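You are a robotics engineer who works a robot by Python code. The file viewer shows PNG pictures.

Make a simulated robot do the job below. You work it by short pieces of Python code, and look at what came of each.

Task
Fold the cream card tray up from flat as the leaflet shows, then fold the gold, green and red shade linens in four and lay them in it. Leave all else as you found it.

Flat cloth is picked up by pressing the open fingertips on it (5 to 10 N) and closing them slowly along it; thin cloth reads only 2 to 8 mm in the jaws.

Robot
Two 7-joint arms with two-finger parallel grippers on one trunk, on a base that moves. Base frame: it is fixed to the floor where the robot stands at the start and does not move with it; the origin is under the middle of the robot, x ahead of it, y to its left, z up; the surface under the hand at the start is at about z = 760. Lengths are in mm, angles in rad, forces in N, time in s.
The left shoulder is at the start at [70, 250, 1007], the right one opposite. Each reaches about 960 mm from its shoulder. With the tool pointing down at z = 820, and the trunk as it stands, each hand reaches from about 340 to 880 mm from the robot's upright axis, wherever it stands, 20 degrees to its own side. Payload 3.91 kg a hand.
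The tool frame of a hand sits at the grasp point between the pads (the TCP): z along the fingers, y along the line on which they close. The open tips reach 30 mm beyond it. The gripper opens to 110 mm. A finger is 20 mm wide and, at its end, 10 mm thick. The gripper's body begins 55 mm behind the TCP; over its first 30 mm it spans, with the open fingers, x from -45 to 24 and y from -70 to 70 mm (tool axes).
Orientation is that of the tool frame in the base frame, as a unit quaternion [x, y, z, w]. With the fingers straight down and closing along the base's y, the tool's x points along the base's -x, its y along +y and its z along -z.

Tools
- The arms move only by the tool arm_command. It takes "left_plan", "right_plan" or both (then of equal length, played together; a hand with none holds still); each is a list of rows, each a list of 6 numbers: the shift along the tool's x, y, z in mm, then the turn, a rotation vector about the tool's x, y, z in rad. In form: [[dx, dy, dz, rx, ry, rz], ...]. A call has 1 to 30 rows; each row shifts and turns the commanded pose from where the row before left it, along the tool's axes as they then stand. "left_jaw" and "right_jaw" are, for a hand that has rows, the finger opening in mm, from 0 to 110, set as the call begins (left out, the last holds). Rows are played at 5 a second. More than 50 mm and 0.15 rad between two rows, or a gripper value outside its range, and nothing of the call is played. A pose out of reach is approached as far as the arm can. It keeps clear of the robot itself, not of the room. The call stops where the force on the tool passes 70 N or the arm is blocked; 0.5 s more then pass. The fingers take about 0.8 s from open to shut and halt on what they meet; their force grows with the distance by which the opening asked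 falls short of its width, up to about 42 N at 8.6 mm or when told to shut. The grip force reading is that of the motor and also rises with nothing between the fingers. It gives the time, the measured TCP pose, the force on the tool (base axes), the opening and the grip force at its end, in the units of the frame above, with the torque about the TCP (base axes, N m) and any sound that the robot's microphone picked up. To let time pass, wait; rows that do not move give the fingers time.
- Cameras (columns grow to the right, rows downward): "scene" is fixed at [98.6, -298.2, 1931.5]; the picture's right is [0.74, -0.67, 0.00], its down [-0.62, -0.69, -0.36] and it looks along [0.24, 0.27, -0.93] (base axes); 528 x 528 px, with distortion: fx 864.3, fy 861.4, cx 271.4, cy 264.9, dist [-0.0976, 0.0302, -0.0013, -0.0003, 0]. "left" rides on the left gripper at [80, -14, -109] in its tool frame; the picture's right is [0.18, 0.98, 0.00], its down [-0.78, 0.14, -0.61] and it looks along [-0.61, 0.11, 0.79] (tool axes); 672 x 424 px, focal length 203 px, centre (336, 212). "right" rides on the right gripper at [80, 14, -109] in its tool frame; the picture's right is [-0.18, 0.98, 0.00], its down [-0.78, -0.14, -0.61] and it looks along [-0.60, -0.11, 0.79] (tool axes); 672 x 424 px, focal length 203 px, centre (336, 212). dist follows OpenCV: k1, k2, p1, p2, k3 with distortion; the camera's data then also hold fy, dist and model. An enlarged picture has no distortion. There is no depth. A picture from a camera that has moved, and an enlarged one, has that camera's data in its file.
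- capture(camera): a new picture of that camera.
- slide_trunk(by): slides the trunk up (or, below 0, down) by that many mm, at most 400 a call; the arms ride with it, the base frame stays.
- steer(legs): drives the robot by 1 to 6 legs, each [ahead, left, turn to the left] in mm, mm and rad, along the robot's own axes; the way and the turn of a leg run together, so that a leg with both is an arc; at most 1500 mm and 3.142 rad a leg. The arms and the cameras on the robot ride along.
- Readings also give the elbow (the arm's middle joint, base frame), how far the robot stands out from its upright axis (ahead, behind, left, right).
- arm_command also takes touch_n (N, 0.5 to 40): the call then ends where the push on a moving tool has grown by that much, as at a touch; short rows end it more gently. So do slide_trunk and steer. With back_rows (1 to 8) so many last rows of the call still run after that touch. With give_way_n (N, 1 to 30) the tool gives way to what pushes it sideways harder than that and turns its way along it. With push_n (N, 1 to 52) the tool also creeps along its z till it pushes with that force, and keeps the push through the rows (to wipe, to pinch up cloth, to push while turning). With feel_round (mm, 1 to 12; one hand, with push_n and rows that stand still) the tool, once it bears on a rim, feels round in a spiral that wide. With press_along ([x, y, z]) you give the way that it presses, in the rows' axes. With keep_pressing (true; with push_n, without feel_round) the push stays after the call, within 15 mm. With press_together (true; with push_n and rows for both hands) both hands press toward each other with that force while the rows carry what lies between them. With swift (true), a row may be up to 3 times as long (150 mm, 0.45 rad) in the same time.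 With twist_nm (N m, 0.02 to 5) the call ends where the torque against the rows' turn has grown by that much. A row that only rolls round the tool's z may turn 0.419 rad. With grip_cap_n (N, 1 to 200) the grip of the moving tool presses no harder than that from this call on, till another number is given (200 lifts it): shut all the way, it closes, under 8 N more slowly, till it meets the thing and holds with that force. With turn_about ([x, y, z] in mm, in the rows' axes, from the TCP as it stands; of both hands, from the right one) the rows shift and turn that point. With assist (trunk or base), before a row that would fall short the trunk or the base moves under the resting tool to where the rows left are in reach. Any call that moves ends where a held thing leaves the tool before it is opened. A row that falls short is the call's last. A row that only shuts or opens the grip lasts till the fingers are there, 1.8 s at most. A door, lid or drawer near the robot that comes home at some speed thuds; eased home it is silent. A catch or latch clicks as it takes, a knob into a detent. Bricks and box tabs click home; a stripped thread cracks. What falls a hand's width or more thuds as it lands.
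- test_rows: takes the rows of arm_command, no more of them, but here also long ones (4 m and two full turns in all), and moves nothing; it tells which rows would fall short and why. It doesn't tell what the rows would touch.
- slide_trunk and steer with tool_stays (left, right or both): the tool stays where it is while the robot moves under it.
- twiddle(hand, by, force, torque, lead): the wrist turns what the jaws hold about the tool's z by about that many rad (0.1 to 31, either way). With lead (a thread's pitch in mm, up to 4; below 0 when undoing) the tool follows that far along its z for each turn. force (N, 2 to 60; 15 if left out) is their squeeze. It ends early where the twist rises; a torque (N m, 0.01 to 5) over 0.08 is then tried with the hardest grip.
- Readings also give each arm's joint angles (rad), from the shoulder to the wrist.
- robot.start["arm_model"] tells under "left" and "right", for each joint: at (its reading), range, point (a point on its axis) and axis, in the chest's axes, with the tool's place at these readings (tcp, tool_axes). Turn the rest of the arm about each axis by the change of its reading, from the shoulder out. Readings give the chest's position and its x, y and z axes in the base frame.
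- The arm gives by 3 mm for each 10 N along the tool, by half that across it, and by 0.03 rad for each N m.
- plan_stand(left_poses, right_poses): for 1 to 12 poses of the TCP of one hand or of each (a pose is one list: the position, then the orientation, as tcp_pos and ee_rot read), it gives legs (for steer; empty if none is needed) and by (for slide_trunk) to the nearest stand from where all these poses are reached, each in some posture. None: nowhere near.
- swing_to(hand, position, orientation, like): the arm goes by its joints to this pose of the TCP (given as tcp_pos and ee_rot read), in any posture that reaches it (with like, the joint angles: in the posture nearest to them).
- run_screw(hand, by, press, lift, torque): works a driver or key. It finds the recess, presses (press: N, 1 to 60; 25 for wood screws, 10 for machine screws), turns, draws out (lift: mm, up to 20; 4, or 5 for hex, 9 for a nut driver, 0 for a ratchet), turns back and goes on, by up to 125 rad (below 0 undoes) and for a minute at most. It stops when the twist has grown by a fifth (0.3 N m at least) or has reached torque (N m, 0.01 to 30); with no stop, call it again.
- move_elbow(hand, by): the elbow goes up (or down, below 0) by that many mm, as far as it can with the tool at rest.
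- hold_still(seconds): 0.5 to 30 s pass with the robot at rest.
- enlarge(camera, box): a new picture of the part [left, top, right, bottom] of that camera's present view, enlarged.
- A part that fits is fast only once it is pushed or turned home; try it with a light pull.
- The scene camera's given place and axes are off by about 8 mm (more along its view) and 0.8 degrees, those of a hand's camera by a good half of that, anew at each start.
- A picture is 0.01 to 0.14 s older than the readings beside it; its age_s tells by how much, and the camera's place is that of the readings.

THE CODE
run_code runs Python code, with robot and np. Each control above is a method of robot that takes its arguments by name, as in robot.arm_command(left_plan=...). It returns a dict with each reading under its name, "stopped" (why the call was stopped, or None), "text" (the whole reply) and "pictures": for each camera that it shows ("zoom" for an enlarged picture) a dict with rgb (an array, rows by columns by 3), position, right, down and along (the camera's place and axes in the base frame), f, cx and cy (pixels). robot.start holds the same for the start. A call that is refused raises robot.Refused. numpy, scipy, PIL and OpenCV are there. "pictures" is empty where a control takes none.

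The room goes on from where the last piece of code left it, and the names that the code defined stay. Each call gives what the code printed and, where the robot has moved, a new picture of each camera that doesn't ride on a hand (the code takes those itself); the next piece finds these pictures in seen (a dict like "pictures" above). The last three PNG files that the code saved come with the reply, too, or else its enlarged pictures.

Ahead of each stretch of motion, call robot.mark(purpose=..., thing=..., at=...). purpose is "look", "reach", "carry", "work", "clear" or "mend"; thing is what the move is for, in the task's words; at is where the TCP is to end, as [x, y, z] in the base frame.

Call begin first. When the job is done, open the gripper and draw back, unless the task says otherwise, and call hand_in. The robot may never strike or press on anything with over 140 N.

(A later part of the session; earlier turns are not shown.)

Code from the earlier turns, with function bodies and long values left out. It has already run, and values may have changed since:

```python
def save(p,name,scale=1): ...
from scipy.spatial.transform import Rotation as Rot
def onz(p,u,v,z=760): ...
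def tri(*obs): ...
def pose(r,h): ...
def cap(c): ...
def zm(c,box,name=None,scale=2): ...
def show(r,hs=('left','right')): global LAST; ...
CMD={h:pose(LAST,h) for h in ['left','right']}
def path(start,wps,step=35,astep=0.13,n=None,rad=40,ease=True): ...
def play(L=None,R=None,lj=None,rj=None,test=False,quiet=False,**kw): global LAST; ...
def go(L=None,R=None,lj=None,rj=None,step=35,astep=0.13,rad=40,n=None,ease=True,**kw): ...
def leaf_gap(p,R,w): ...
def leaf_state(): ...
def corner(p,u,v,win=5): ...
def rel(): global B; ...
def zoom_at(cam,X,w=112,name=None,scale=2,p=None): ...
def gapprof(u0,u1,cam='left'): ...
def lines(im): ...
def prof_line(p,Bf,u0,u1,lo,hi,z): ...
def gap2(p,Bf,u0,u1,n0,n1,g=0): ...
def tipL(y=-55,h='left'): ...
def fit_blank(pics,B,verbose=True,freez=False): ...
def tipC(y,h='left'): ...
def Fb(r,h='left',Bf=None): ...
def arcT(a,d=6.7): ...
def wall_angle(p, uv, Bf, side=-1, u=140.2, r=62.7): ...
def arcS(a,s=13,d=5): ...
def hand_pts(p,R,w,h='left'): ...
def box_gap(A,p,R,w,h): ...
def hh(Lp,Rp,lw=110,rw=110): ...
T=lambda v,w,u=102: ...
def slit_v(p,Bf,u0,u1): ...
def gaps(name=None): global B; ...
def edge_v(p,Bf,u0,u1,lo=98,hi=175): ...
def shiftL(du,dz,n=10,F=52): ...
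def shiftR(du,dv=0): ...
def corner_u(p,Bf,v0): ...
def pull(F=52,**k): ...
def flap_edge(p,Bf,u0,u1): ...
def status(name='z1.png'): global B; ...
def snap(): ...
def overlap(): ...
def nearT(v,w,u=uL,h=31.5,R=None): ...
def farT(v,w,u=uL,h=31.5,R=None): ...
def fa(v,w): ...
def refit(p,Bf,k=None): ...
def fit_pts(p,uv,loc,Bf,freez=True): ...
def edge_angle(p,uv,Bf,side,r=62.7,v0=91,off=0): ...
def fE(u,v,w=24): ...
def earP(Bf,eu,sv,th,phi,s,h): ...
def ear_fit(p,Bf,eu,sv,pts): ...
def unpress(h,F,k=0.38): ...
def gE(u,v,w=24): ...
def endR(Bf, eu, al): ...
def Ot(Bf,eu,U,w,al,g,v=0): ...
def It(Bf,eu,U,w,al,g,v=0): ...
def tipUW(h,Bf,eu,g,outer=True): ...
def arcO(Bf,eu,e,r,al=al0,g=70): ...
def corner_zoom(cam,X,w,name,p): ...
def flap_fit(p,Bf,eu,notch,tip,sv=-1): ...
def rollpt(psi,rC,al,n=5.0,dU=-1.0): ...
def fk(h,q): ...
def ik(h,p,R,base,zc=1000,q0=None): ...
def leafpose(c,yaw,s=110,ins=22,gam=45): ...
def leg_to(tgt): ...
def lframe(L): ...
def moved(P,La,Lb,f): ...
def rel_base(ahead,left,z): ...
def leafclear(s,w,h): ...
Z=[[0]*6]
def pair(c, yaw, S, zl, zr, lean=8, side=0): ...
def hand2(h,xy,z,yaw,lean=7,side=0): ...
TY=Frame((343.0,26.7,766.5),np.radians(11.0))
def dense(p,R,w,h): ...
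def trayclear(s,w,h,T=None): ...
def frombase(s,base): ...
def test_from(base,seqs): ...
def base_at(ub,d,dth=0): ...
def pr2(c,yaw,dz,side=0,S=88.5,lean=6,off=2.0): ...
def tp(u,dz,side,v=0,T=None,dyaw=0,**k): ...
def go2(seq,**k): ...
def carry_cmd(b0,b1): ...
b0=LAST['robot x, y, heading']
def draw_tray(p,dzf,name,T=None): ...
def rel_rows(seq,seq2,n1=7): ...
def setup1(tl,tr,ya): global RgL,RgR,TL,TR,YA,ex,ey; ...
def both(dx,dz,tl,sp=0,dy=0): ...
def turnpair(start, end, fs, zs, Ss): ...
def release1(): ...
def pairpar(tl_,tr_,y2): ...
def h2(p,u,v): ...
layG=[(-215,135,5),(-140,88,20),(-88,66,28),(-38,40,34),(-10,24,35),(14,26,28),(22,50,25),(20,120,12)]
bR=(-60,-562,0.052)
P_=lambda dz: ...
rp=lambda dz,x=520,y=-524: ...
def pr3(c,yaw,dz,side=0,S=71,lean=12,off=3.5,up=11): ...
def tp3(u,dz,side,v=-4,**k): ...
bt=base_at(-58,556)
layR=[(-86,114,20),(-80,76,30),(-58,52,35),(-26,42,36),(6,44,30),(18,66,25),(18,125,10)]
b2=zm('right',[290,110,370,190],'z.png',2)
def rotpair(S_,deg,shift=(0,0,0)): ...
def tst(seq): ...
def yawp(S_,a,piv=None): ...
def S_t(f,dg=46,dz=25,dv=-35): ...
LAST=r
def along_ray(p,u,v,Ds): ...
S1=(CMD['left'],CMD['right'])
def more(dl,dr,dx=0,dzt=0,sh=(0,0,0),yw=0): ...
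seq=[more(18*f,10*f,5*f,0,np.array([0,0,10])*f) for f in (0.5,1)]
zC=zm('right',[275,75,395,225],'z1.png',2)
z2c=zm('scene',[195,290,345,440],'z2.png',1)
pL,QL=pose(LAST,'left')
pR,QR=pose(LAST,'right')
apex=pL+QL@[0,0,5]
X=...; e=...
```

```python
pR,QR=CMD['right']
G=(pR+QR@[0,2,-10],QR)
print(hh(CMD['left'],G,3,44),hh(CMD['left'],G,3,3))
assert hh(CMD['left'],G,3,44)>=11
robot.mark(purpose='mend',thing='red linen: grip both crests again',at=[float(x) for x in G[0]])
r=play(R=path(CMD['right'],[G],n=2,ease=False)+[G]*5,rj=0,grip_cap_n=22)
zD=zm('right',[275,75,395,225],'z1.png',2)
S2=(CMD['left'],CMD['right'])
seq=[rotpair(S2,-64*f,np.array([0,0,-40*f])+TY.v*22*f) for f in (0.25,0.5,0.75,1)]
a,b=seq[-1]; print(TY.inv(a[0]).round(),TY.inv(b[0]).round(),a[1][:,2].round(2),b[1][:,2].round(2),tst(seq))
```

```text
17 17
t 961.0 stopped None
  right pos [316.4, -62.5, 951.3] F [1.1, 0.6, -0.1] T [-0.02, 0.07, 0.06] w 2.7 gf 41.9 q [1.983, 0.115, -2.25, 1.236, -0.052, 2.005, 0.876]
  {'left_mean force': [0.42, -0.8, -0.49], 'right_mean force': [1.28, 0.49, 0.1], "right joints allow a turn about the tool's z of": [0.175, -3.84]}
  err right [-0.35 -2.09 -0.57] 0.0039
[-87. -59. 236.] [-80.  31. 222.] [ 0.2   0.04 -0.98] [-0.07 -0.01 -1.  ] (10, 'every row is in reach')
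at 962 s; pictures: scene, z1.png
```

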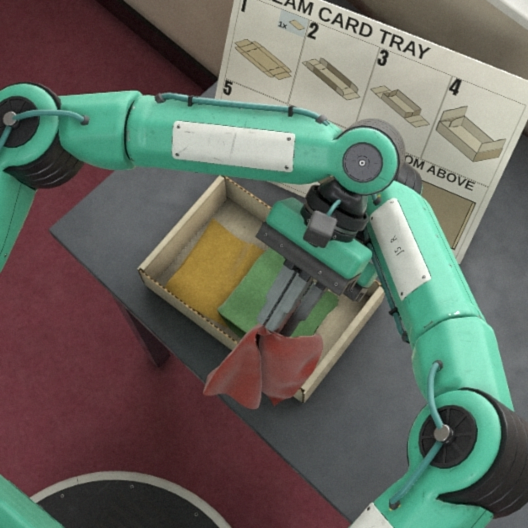

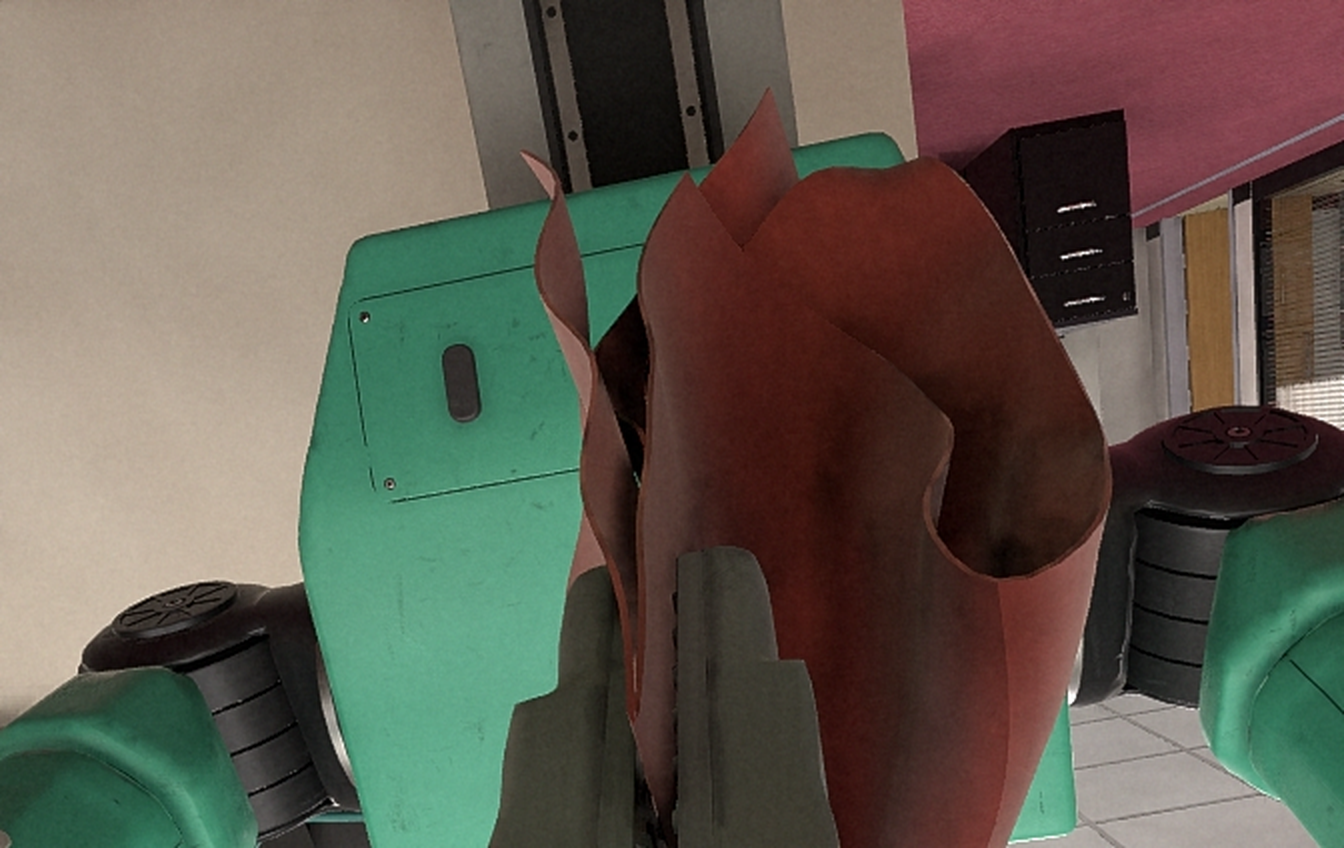

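```python
robot.mark(purpose='carry',thing='red linen: level it over the tray',at=[float(x) for x in seq[-1][1][0]])
r=go2(seq,rad=15)
robot.hold_still(seconds=0.5)
zE=zm('right',[270,40,410,220],'z1.png',2)
zl=zm('left',[230,60,410,220],'zl.png',2)
z2e=zm('scene',[215,215,375,375],'z2.png',2)
```

```text
t 964.4 stopped None
  left pos [302.6, -70.5, 1002.0] F [0.3, -0.8, -0.1] T [0.09, 0.03, 0.04] w 1.8 gf 20.9 q [2.082, 0.262, -1.642, 1.803, 1.852, -1.51, 1.515]
  right pos [388.6, -48.2, 987.9] F [-0.1, -0.2, -0.7] T [0.01, 0.0, 0.0] w 2.9 gf 21.7 q [2.323, 0.194, -2.206, 1.494, -0.714, 1.326, 0.929]
  {"left joints allow a turn about the tool's z of": [2.793, -2.094], "right joints allow a turn about the tool's z of": [2.269, -4.189]}
  err left [ 0.56 -0.1  -0.64] 0.0029
  err right [ 0.29 -1.7  -0.58] 0.0061
at 965 s; pictures: scene, z1.png, zl.png, z2.png
```

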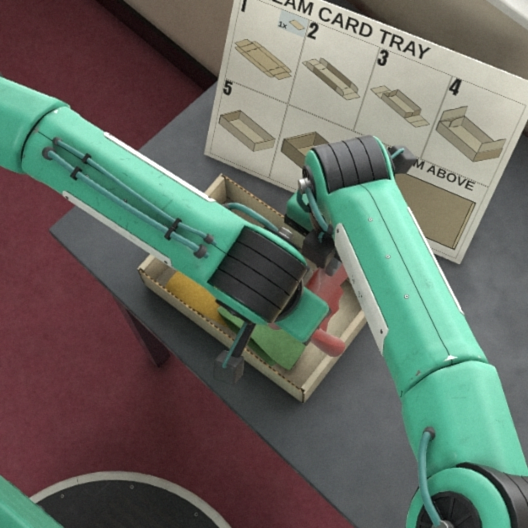

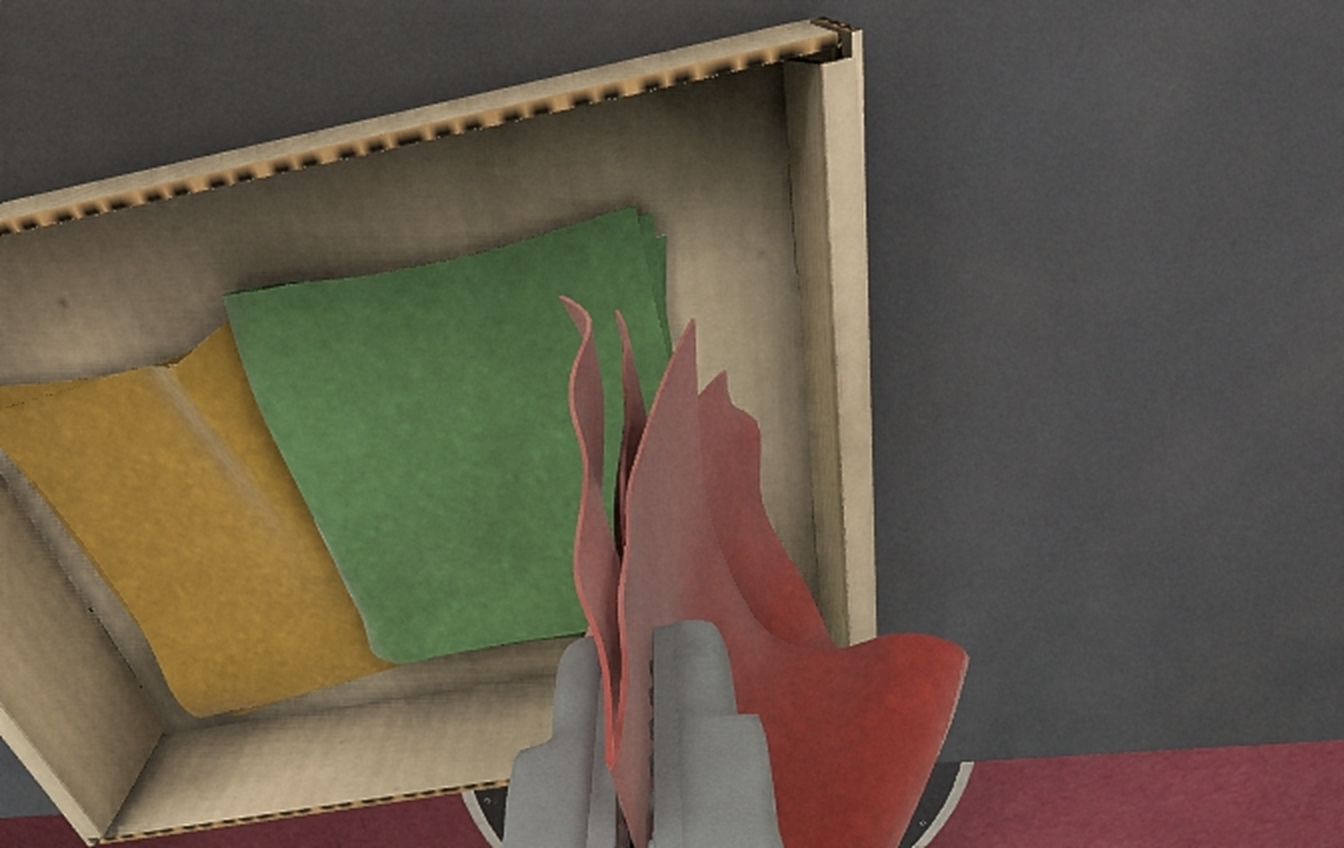

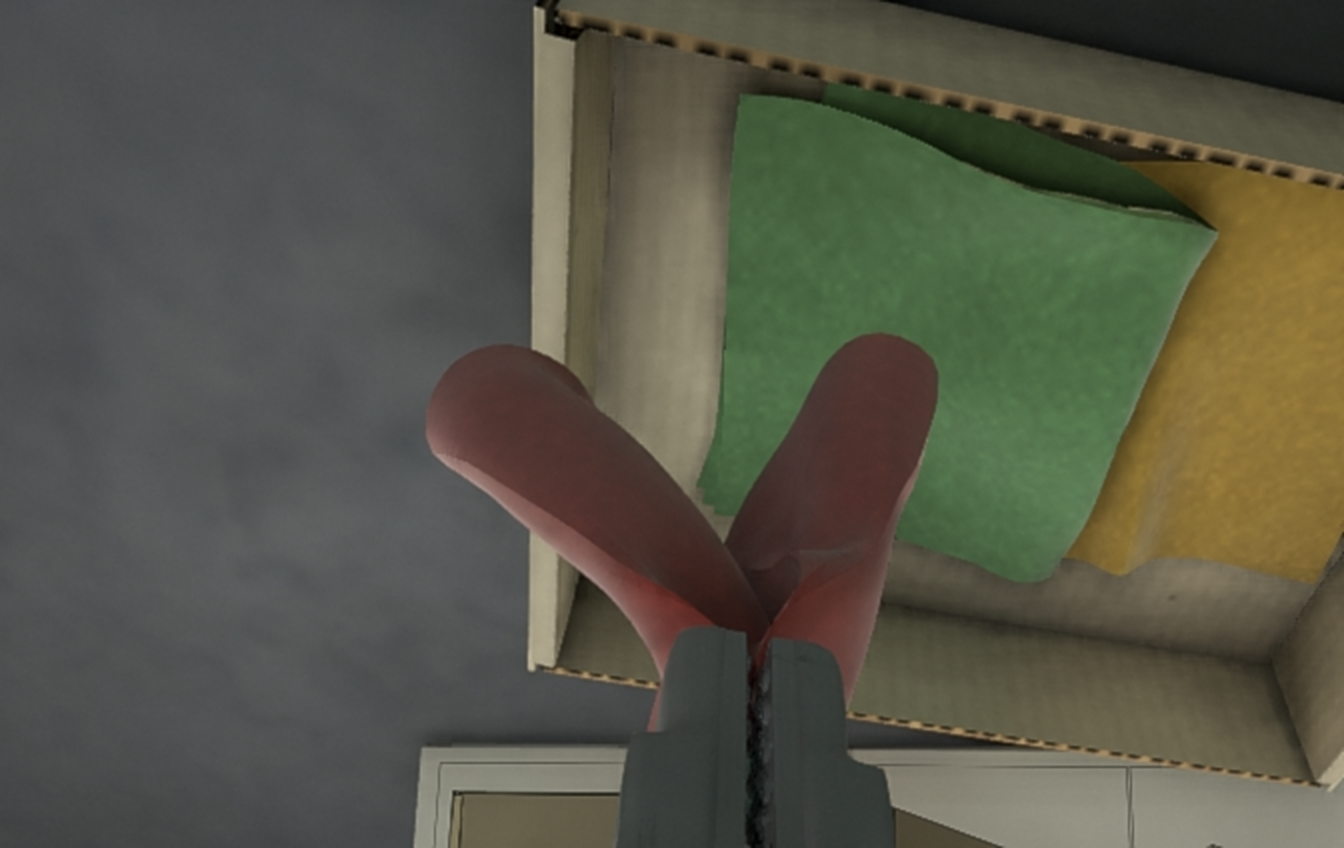

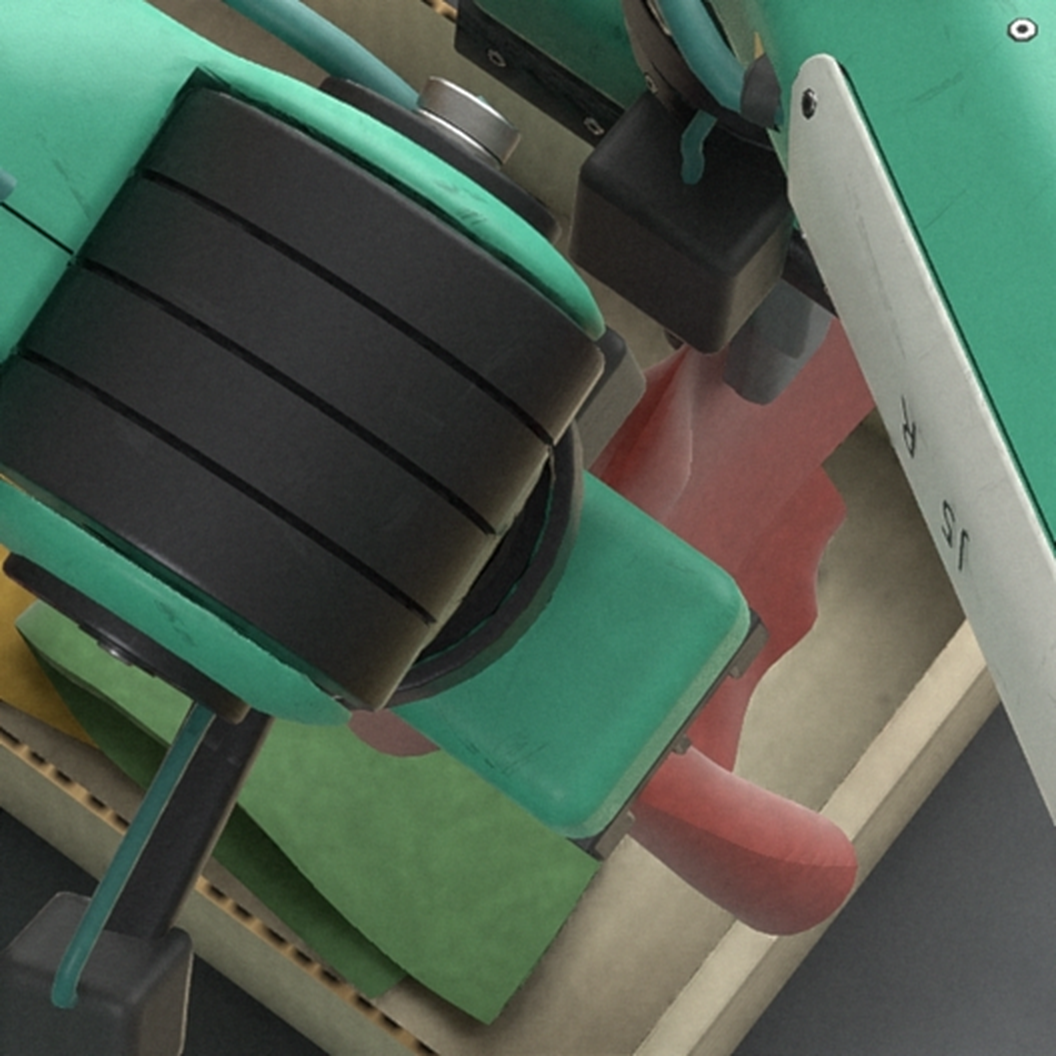

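```python
pL,QL=pose(LAST,'left'); pR,QR=pose(LAST,'right'); apex=pL+QL@[0,0,5]
print('apex',TY.inv(apex).round(),'R tip',TY.inv(pR+QR@[0,0,30]).round(),'L tip',TY.inv(pL+QL@[0,0,30]).round())
X,e=tri(h2(zE,724,371),h2(z2e,820,465)); print('IR',(TY.inv(X)-TY.inv(apex)).round(),round(np.linalg.norm(X-apex)),e)
for n,(u,v),Ds in [('OL',(560,296),(158,165)),('IL',(618,311),(165,172)),('OR',(693,320),(158,165)),('IR',(724,371),(165,172)),('crest',(612,765),(114,118))]:
    print(n); [print('   ',s) for s in along_ray(zE,u,v,Ds) if '- ' not in s[:7] or n=='crest']
X,e=tri(h2(zE,968,657),h2(z2e,857,865),h2(zl,432,450)); print('right tube end',(TY.inv(X)-TY.inv(apex)).round(),round(np.linalg.norm(X-apex)),e)
X,e=tri(h2(z2e,790,935),h2(zl,505,345)); print('right tube near end',(TY.inv(X)-TY.inv(apex)).round(),round(np.linalg.norm(X-apex)),e)
X,e=tri(h2(z2e,395,756),h2(zl,875,333)); print('left tube near end',(TY.inv(X)-TY.inv(apex)).round(),round(np.linalg.norm(X-apex)),e)
```

```text
apex [-88. -57. 231.] R tip [-82.  29. 191.] L tip [-88. -52. 206.]
IR [ -12.  102. -129.] 165 [2.0, 2.0]
OL
    closest 149 at [  6. 145. -32.]
    D158+ [ 12. 134. -83.] tool [51. -7. 70.]
    D165+ [  15.  130. -100.] tool [48. -9. 88.]
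IL
    closest 146 at [  0. 142. -35.]
    D165+ [   5.  124. -109.] tool [42.  0. 97.]
    D172+ [   6.  120. -123.] tool [ 40.  -0. 111.]
OR
    closest 144 at [ -8. 139. -37.]
    D158+ [  -9.  122. -100.] tool [40. 14. 89.]
    D165+ [  -9.  118. -115.] tool [ 37.  14. 104.]
IR
    closest 137 at [-12. 131. -41.]
    D165+ [ -14.  103. -128.] tool [ 23.  19. 118.]
    D172+ [ -14.   99. -140.] tool [ 20.  20. 129.]
crest
    closest 81 at [ 18.  64. -47.]
    D114- [  6. 113.  15.] tool [ 24.  -1. -26.]
    D114+ [  30.   15. -109.] tool [-66. -24. 104.]
    D118- [  5. 116.  19.] tool [ 27.   0. -30.]
    D118+ [  30.   11. -113.] tool [-70. -25. 109.]
right tube end [ -66.   32. -110.] 132 [2.4, 2.0, 2.5]
right tube near end [ -60.   24. -148.] 161 [0.0, 0.0]
left tube near end [  24.    7. -150.] 152 [0.3, 0.3]
at 965 s; pictures: none, as the robot has not moved
```

```python
sp=robot.start['pictures']['scene']; save(sp,'s0.png',2)
print(np.round(layG[-1][0][0]),np.round(layG[-1][1][0]),[ (TY.inv((a[0]+a[1]@[0,0,30]+b[0]+b[1]@[0,0,30])/2).round().tolist(), round(float(np.degrees(np.arcsin(-(a[1][:,2]@TY.u)))))) for a,b in layG])
print([ (TY.inv((a[0]+a[1]@[0,0,30]+b[0]+b[1]@[0,0,30])/2).round().tolist(), round(float(np.degrees(np.arcsin(-(a[1][:,2]@TY.u)))))) for a,b in layR])
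print(bt,bR,b0,b2)
```

```text
Traceback (most recent call last):
  File "code229", line 3, in <module>
    print(np.round(layG[-1][0][0]),np.round(layG[-1][1][0]),[ (TY.inv((a[0]+a[1]@[0,0,30]+b[0]+b[1]@[0,0,30])/2).round().tolist(), round(float(np.degrees(np.arcsin(-(a[1][:,2]@TY.u)))))) for a,b in layG])
                   ~~~~~~~~~~~^^^
TypeError: 'int' object is not subscriptable
at 965 s; pictures: s0.png
```

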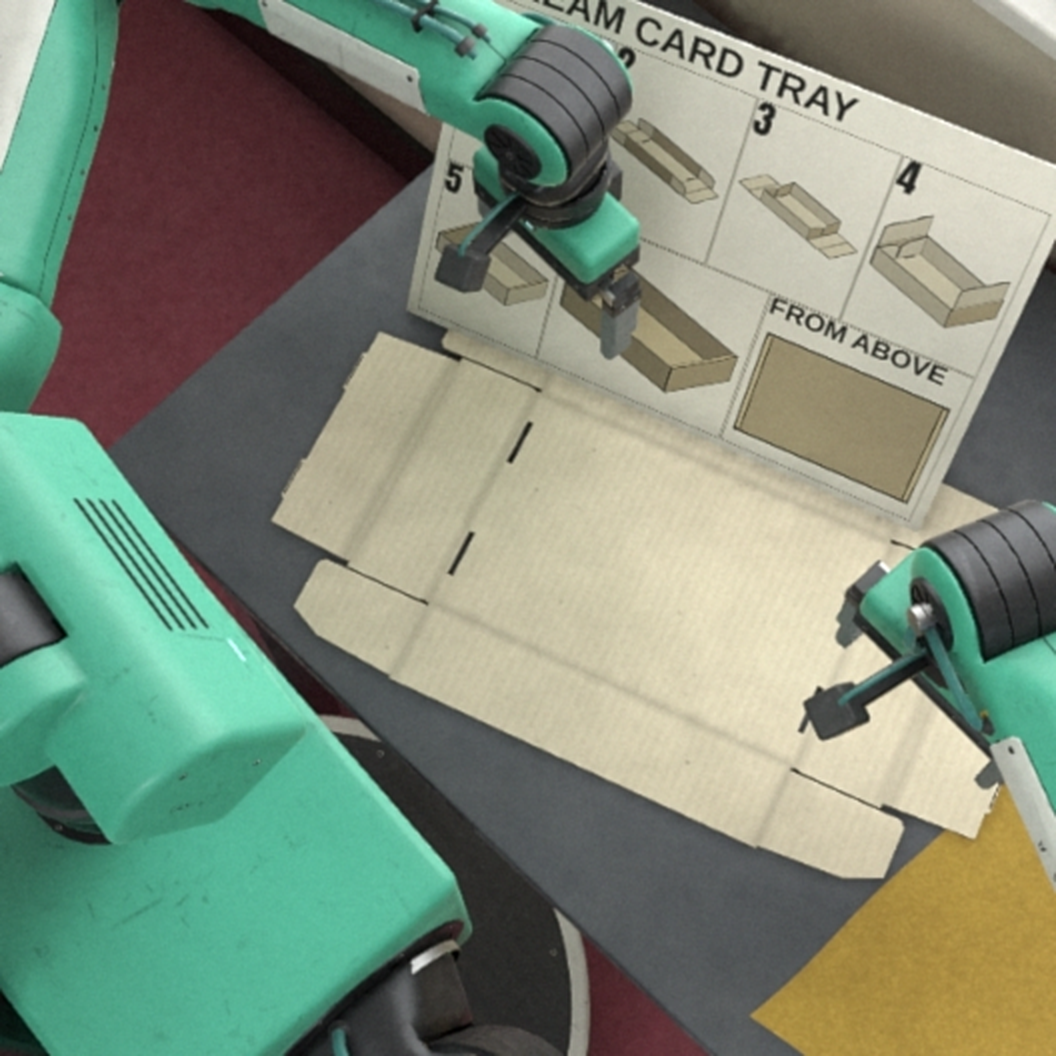

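```python
for k in ['lay','layG','lay1','layR','bt','bR','b0','b2','base','K','up','dn','rl']:
    v=globals()[k]; s=repr(v)
    print(k,s[:300] if 'array' not in s else 'poses x%d'%len(v))
pl=cap('left'); pr=cap('right')
for n,p,uvs in [('green',zE,[(224,295),(637,208),(667,236),(385,660)]),('gold',zE,[(0,388),(195,715),(160,366)])]:
    print(n,[TY.inv(onz(*h2(p,u,v),778)).round().tolist() for u,v in uvs])
for n,p,uvs in [('green',zl,[(741,95),(825,85),(1217,232),(1045,582),(700,495)]),('gold',zl,[(1315,582),(1120,575)])]:
    print(n,[TY.inv(onz(*h2(p,u,v),774)).round().tolist() for u,v in uvs])
```

```text
lay [(110, 200, 0), (118, 130, 0), (120, 105, -10), (70, 58, -28), (25, 22, -35), (8, 12, -36), (-18, 14, -27), (-22, 40, -25), (-20, 130, -15)]
layG [(-215, 135, 5), (-140, 88, 20), (-88, 66, 28), (-38, 40, 34), (-10, 24, 35), (14, 26, 28), (22, 50, 25), (20, 120, 12)]
lay1 [(0, 0, 0), (-4, 60, 0), (-40, 128, 4), (-130, 128, 12), (-136, 110, 16), (-188, 62, 30), (-236, 20, 39), (-252, 11, 42), (-282, 13, 42), (-288, 30, 36)]
layR [(-86, 114, 20), (-80, 76, 30), (-58, 52, 35), (-26, 42, 36), (6, 44, 30), (18, 66, 25), (18, 125, 10)]
bt (np.float64(-191.71779226506152), np.float64(-136.32417806932344), np.float64(0.19198621771937624))
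bR (-60, -562, 0.052)
b0 [-195.0, -446.7, 0.036]
b2 poses x9
base [-194.9, -446.7, 0.036]
K {'S': 87.5, 'off': 3.4}
up poses x4
dn poses x4
rl poses x3
green [[37.0, 65.0, 12.0], [-85.0, 64.0, 12.0], [-92.0, 56.0, 12.0], [37.0, -63.0, 12.0]]
gold [[118.0, 53.0, 12.0], [120.0, -74.0, 12.0], [66.0, 50.0, 12.0]]
green [[-102.0, -70.0, 8.0], [-81.0, -76.0, 8.0], [33.0, -62.0, 8.0], [30.0, 61.0, 8.0], [-97.0, 49.0, 8.0]]
gold [[124.0, 42.0, 8.0], [55.0, 53.0, 8.0]]
at 965 s; pictures: none, as the robot has not moved
```

```python
S3=(CMD['left'],CMD['right'])
def rollx(b,deg,dz=0,dy=0,pz=8):
    Q=b[1]@Rot.from_rotvec([np.radians(deg),0,0]).as_matrix(); piv=b[0]+b[1]@[0,dy,pz+dz]
    return (piv-Q@[0,0,pz],Q)
up_=[rotpair(S2,-64*f,np.array([0,0,-40*f])+TY.v*22*f) for f in (0.75,0.5,0.25,0)]
for al in (20,28,35):
    b=rollx(S2[1],al)
    print(al,'hh',hh(S2[0],b,3,44),'tray',trayclear(b,44,'right'),'leaf',leafclear(b,44,'right'),tst(up_+[(S2[0],b)])[1][:300].replace('\n',' | '))
for al in (28,):
  for dl in (6,10):
    a,b=rotpair(S2,dl); b=rollx(b,al)
    print(al,dl,'hh',hh(a,b,3,44),'tray',trayclear(b,44,'right'),tst(up_+[(a,b)])[1][:300].replace('\n',' | '))
```

```text
20 hh 17 tray [207, 55, 96, 58] leaf 136 every row is in reach
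28 hh 17 tray [207, 53, 95, 58] leaf 145 every row is in reach
35 hh 17 tray [207, 52, 94, 58] leaf 153 every row is in reach
28 6 hh 17 tray [205, 40, 95, 48] every row is in reach
28 10 hh 17 tray [205, 31, 96, 41] every row is in reach
at 965 s; pictures: scene
```

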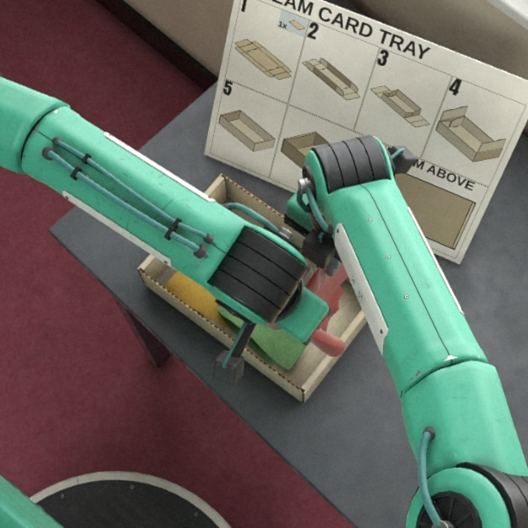

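```python
def cyc(f,al=28,extra=6):
    a,b=rotpair(S2,-64*(1-f)+extra*f,np.array([0,0,-40*(1-f)+8*f])+TY.v*22*(1-f)); return a,rollx(b,al*f**2)
seq=[cyc(f) for f in (0.25,0.5,0.75,1)]
a,b=seq[-1]; n,tx=tst(seq); print(n,tx,hh(a,b,3,56),trayclear(b,56,'right'),[hh(x,y,3,3) for x,y in seq])
assert tx.startswith('every') and hh(a,b,3,56)>11
robot.mark(purpose='mend',thing='red linen: roll its crest so the corners meet',at=[float(x) for x in b[0]])
r=go2(seq,rad=15)
r=robot.arm_command(right_plan=Z*5,right_jaw=56); LAST=r; show(r,('right',))
zF=zm('right',[265,70,405,235],'z1.png',2)
z2f=zm('scene',[195,290,345,440],'z2.png',1)
```

```text
12 every row is in reach 17 [205, 47, 102, 56] [17, 16, 16, 17]
t 968.3 stopped None
  left pos [292.3, -73.2, 1044.3] F [0.4, -0.7, -0.6] T [0.01, 0.06, -0.07] w 2.0 gf 20.9 q [1.902, 0.124, -1.714, 1.22, 2.861, -2.002, 1.302]
  right pos [307.5, -66.9, 955.3] F [1.2, 0.7, -0.5] T [0.02, 0.12, 0.15] w 2.8 gf 21.9 q [1.909, 0.394, -2.108, 1.456, 0.093, 1.623, 1.063]
  {"left joints allow a turn about the tool's z of": [4.189, -1.571], "right joints allow a turn about the tool's z of": [2.269, -4.887]}
  err left [-0.58 -1.02 -0.97] 0.0077
  err right [-0.78 -1.02 -1.  ] 0.0055
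t 969.9 stopped None
  right pos [307.1, -67.3, 955.5] F [1.3, 0.7, -0.5] T [0.03, 0.11, 0.12] w 55.6 gf 0.0 q [1.909, 0.398, -2.108, 1.461, 0.094, 1.618, 1.065]
  {'left_mean force': [0.42, -0.89, -0.54], 'right_mean force': [1.26, 0.58, -0.39], "right joints allow a turn about the tool's z of": [2.269, -4.887]}
at 970 s; pictures: scene, z1.png, z2.png
```

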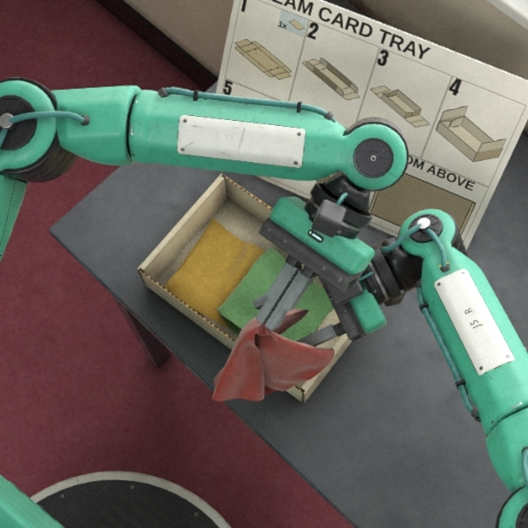

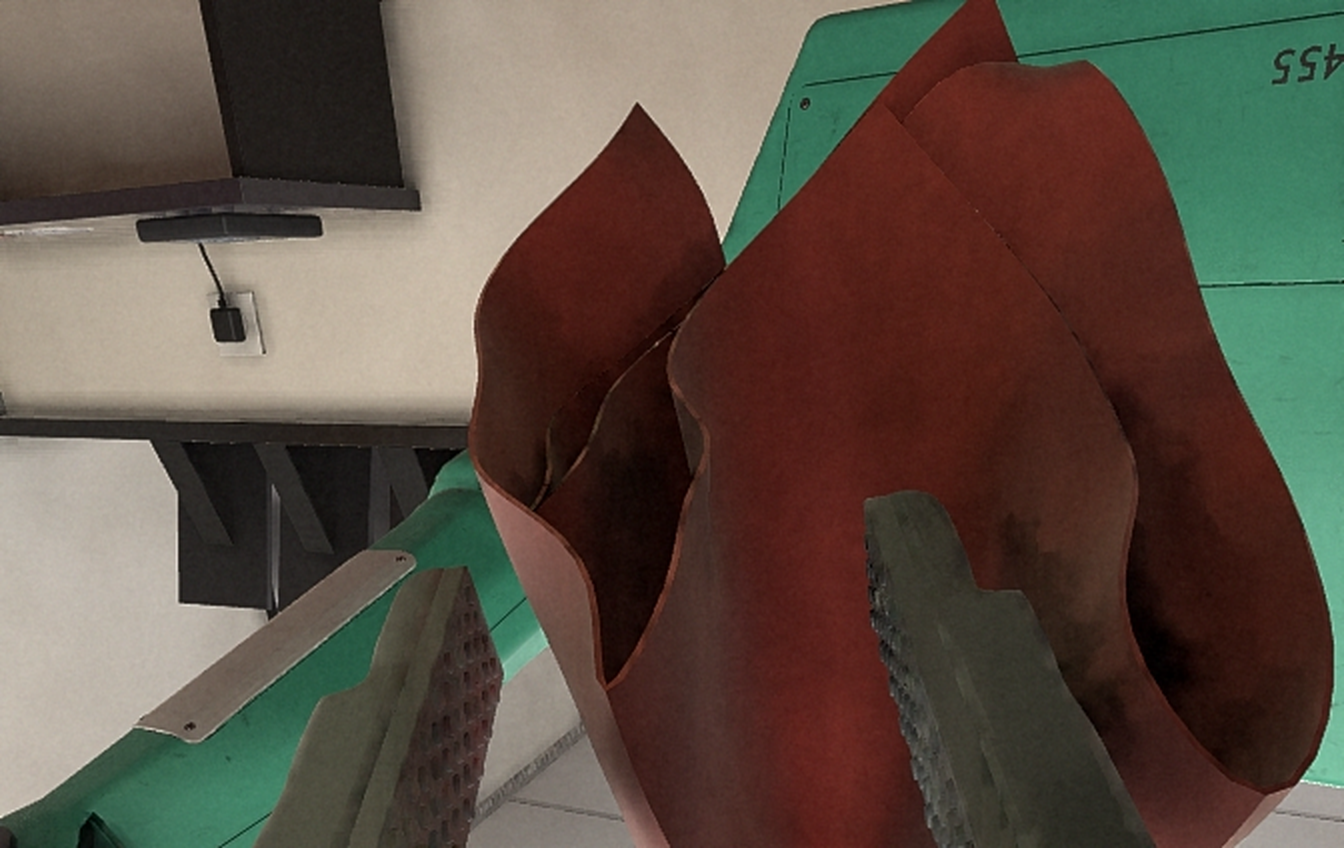

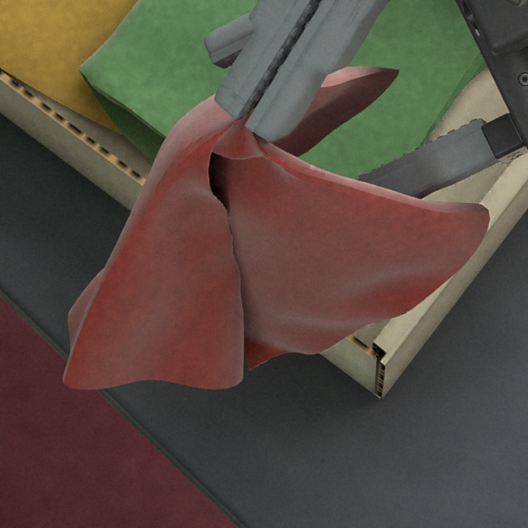

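```python
pL,QL=pose(LAST,'left'); pR,QR=pose(LAST,'right'); apex=pL+QL@[0,0,5]
X,e=tri(h2(zF,607,688),(z2f,398,70)); print('outer crest',(TY.inv(X)-TY.inv(apex)).round(),'r',round(np.linalg.norm(X-apex)),'tool',(QR.T@(X-pR)).round(),e)
for n,(u,v),Ds in [('OL',(637,103),(160,168)),('OR',(887,107),(160,168)),('outer crest',(607,688),(112,118)),('inner crest',(537,508),(116,120,125)),('OL shoulder',(592,585),(116,120)),('OL bulge',(472,450),(122,128)),('OR bulge',(706,440),(120,126))]:
    print(n); [print('   ',s) for s in along_ray(zF,u,v,Ds)]
print('apex in tool',(QR.T@(apex-pR)).round())
zG=zm('right',[290,120,360,215],'z1.png',2)
```

```text
outer crest [  -7.   47. -102.] r 113 tool [ 23.  -1. -24.] [2.2, 2.2]
OL
    closest 155 at [   3.   24. -153.]
    D160- [ -18.   58. -148.] tool [ 70.  10. -27.]
    D160+ [  24.  -11. -158.] tool [61.  5. 53.]
    D168- [ -31.   79. -145.] tool [ 73.  11. -52.]
    D168+ [  36.  -32. -161.] tool [58.  4. 78.]
OR
    closest 153 at [ -18.   11. -152.]
    D160- [ -34.   55. -147.] tool [ 68.  25. -32.]
    D160+ [  -3.  -32. -157.] tool [54. 38. 58.]
    D168- [ -41.   76. -144.] tool [ 71.  21. -54.]
    D168+ [   4.  -53. -159.] tool [50. 42. 80.]
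outer crest
    closest 82 at [ 35. -11. -73.]
    D112- [  -5.   48. -101.] tool [ 22.  -3. -24.]
    D112+ [ 76. -69. -45.] tool [-64. -29. 100.]
    D118- [ -10.   54. -104.] tool [ 27.  -2. -31.]
    D118+ [ 80. -76. -42.] tool [-69. -30. 107.]
inner crest
    closest 112 at [  37.    1. -106.]
    D116- [  20.   23. -112.] tool [ 26. -13.  11.]
    D116+ [  54.  -21. -100.] tool [  3. -25.  62.]
    D120- [  12.   34. -115.] tool [ 31. -10.  -1.]
    D120+ [ 62. -31. -98.] tool [ -3. -28.  74.]
    D125- [   4.   44. -117.] tool [ 36.  -8. -12.]
    D125+ [ 70. -41. -95.] tool [ -8. -30.  86.]
OL shoulder
    closest 99 at [ 35.  -8. -92.]
    D116- [   1.   40. -109.] tool [ 27.  -4. -13.]
    D116+ [ 68. -56. -75.] tool [-31. -25.  92.]
    D120- [  -3.   46. -111.] tool [ 31.  -3. -19.]
    D120+ [ 72. -62. -73.] tool [-34. -26.  99.]
OL bulge
    closest 123 at [  40.   11. -116.]
    D128- [  17.   38. -121.] tool [ 39. -16.   0.]
    D128+ [  62.  -15. -111.] tool [ 15. -33.  63.]
OR bulge
    closest 116 at [  15.  -12. -115.]
    D120- [   2.   14. -119.] tool [30.  9. 13.]
    D120+ [  29.  -37. -111.] tool [ 8.  6. 66.]
    D126- [  -7.   30. -122.] tool [37.  9. -5.]
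    D126+ [  38.  -53. -108.] tool [ 1.  5. 84.]
apex in tool [-88.   0.  -5.]
at 970 s; pictures: z1.png
```

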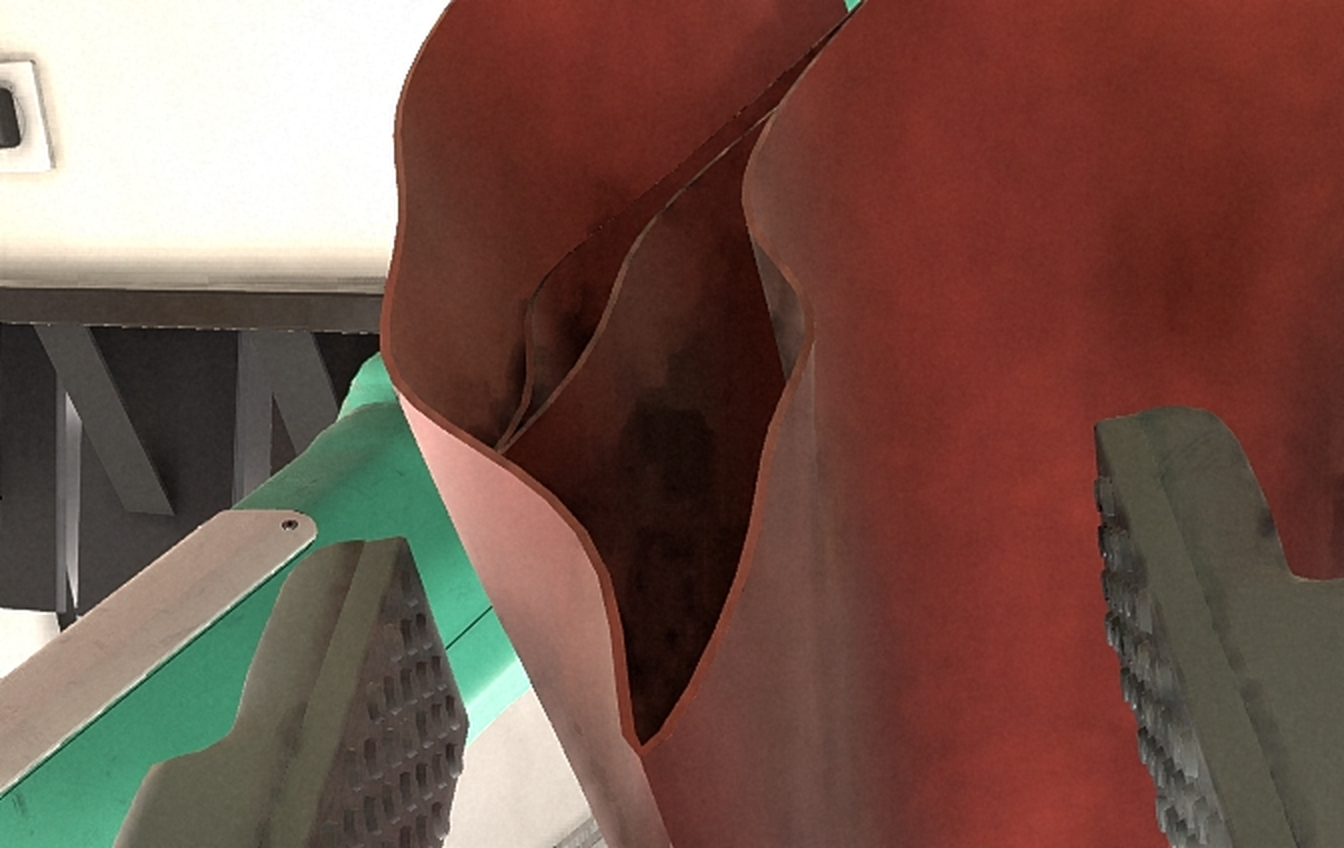

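```python
pR,QR=CMD['right']
G=(pR+QR@[3,-2,-12],QR); print(hh(CMD['left'],G,3,56))
r=go(R=[G],n=2,quiet=True)
r=robot.arm_command(right_plan=Z*3,right_jaw=12); LAST=r; show(r,('right',))
zG=zm('right',[290,105,370,215],'z1.png',2)
z2f=zm('scene',[215,280,335,400],'z2.png',1)
```

```text
20
t 973.5 stopped None
  right pos [319.9, -69.1, 955.6] F [1.2, 0.6, -0.4] T [0.02, 0.11, 0.11] w 11.6 gf 0.2 q [1.897, 0.391, -2.105, 1.414, 0.089, 1.655, 1.068]
  {'left_mean force': [0.44, -0.87, -0.55], 'right_mean force': [1.14, 0.5, -0.46], "right joints allow a turn about the tool's z of": [2.269, -4.887]}
at 974 s; pictures: scene, z1.png, z2.png
```

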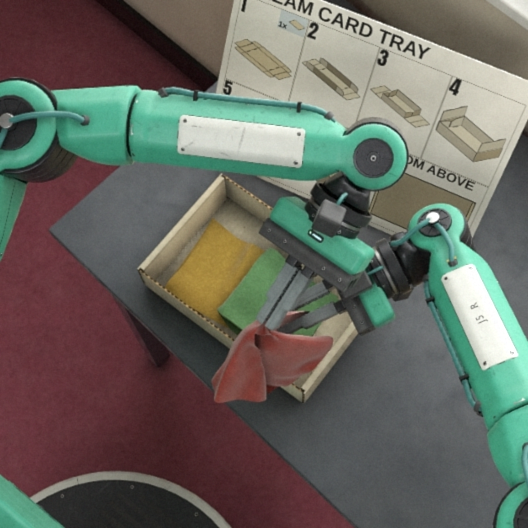

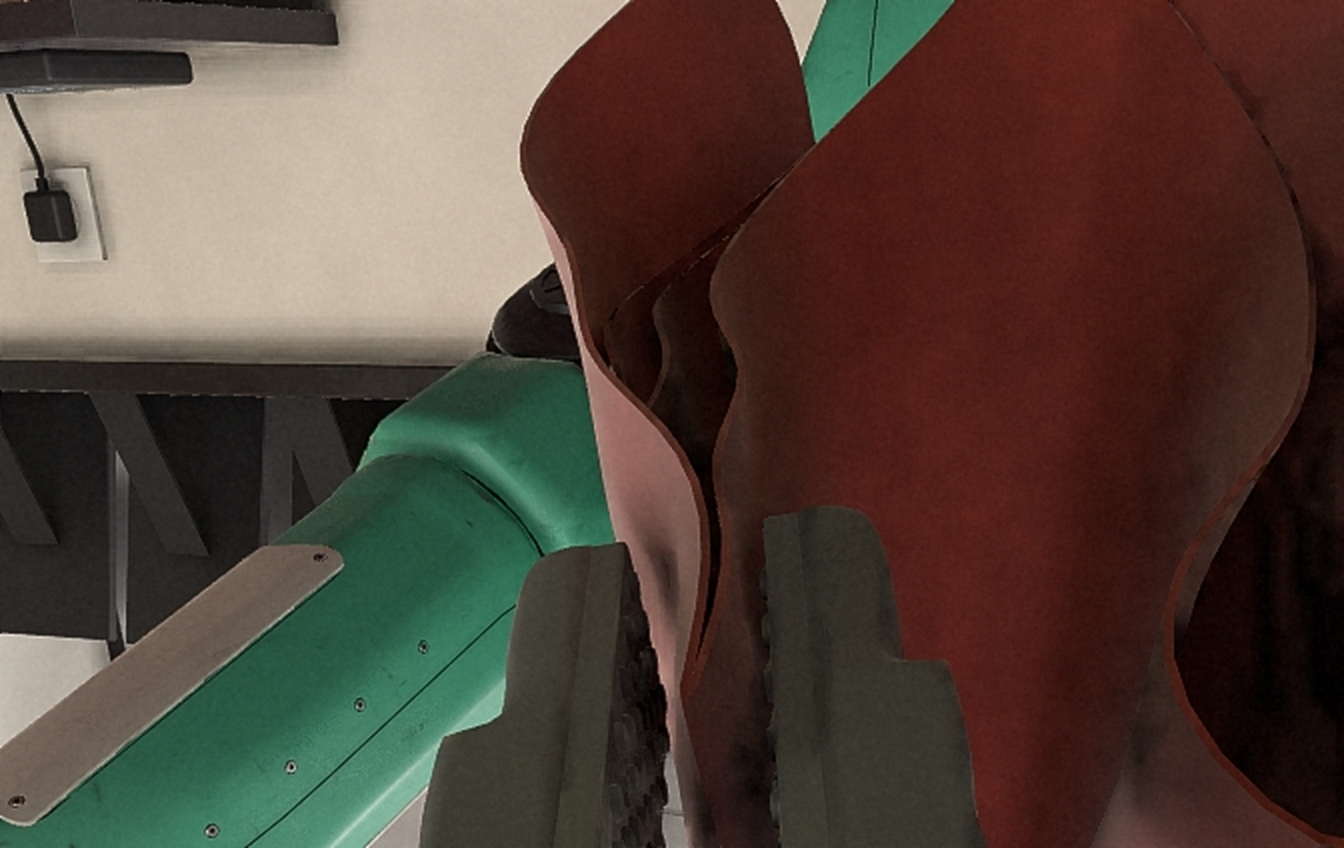

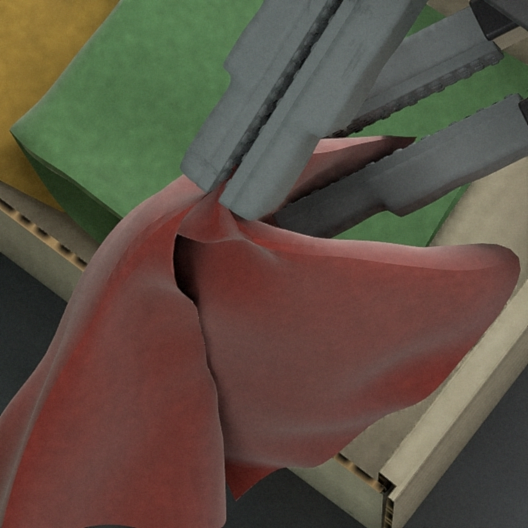

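```python
pR,QR=CMD['right']
G=(pR+QR@[-2,0,20],QR); print(hh(CMD['left'],G,3,12),trayclear(G,12,'right'))
r=go(R=[G],n=4)
zH=zm('right',[290,105,370,215],'z1.png',2)
z2h=zm('scene',[215,280,335,400],'z2.png',1)
```

```text
18 [214, 44, 102, 55]
t 974.7 stopped None
  right pos [301.0, -62.6, 952.7] F [1.2, 0.6, -0.5] T [0.02, 0.1, 0.12] w 11.6 gf 0.0 q [1.902, 0.396, -2.098, 1.475, 0.089, 1.599, 1.073]
  {"right joints allow a turn about the tool's z of": [2.269, -4.887]}
  err right [-0.72 -1.07 -0.95] 0.0039
at 975 s; pictures: scene, z1.png, z2.png
```

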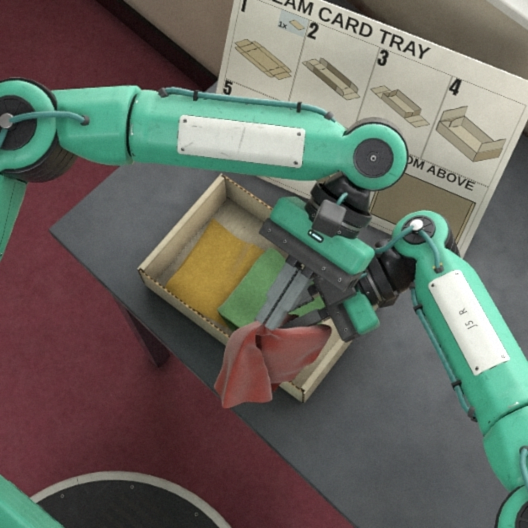

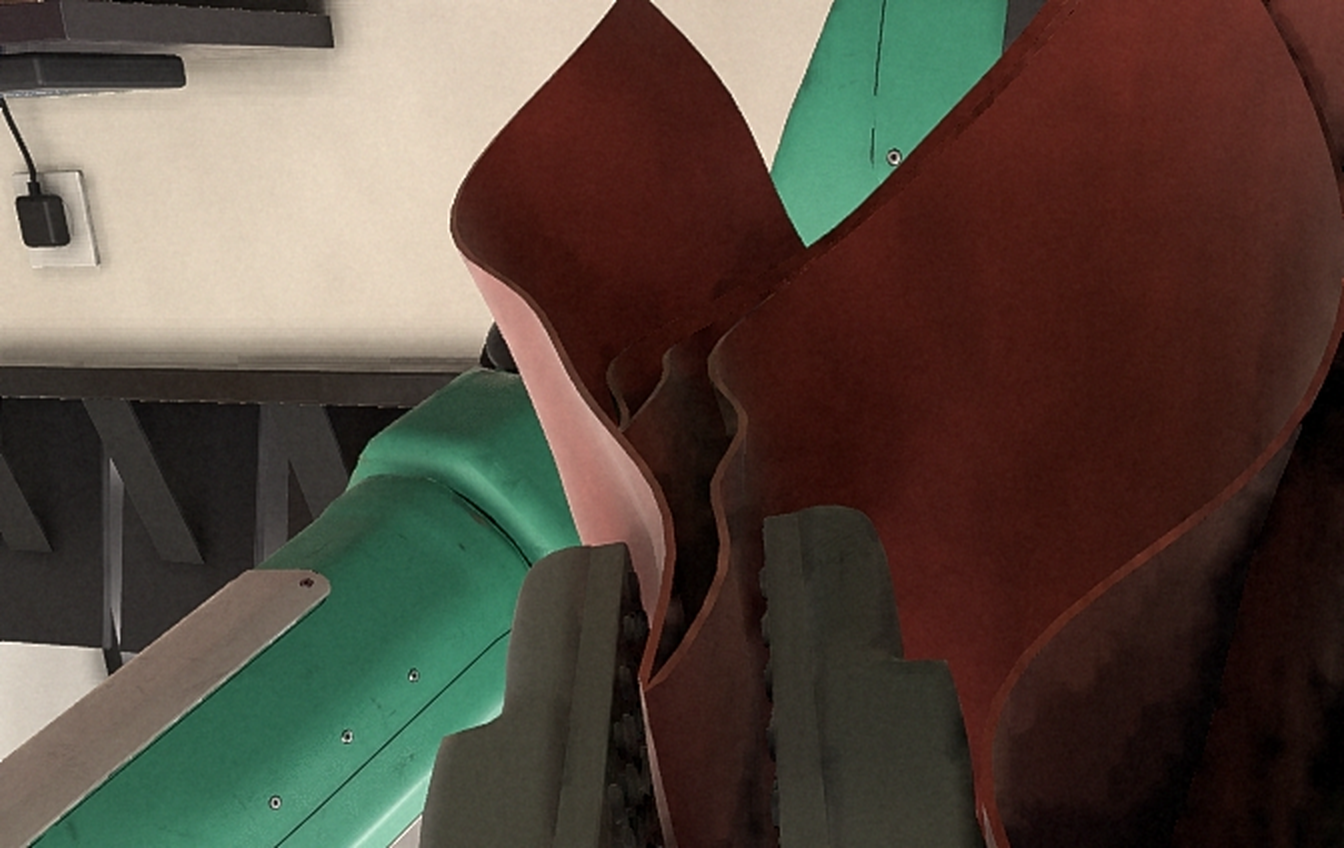

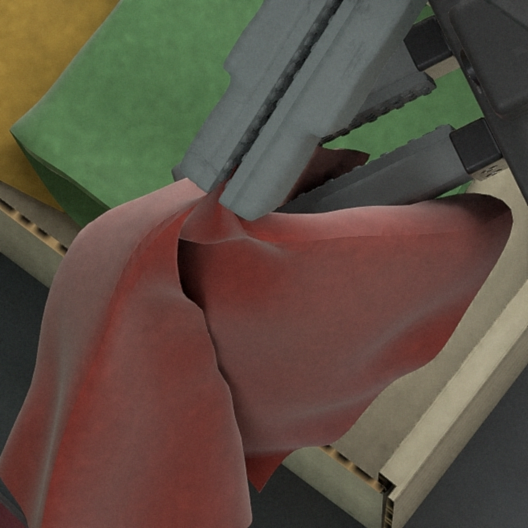

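```python
pL,QL=pose(LAST,'left'); pR,QR=pose(LAST,'right'); apex=pL+QL@[0,0,5]
X,e=tri(h2(zH,645,688),(z2h,368,152)); print('outer crest',(TY.inv(X)-TY.inv(apex)).round(),'r',round(np.linalg.norm(X-apex)),'tool',(QR.T@(X-pR)).round(),e)
for n,(u,v),Ds in [('outer crest',(645,688),(112,118)),('inner crest',(622,432),(116,120,125)),('OL shoulder',(668,510),(116,120))]:
    print(n); [print('   ',s) for s in along_ray(zH,u,v,Ds) if '+ ' not in s[:7]]
print('apex in tool',(QR.T@(apex-pR)).round())
pr=zm('right',[250,50,430,230],'z1.png',2); pl=zm('left',[230,90,410,220],'zl.png',2)
```

```text
outer crest [  -1.   37. -109.] r 115 tool [ 25.   1. -19.] [1.9, 1.9]
outer crest
    closest 94 at [ 34. -13. -87.]
    D112- [   3.   34. -107.] tool [ 22.  -1. -15.]
    D118- [  -2.   43. -110.] tool [ 28.  -0. -24.]
inner crest
    closest 119 at [  29.   -5. -116.]
    D120- [  23.    5. -118.] tool [25. -4. 22.]
    D125- [   9.   25. -122.] tool [35. -1. -1.]
OL shoulder
    closest 111 at [  28.  -11. -107.]
    D116- [  12.   16. -114.] tool [25.  0.  6.]
    D120- [   5.   26. -117.] tool [30.  1. -5.]
apex in tool [-90.   3. -13.]
at 975 s; pictures: z1.png, zl.png
```

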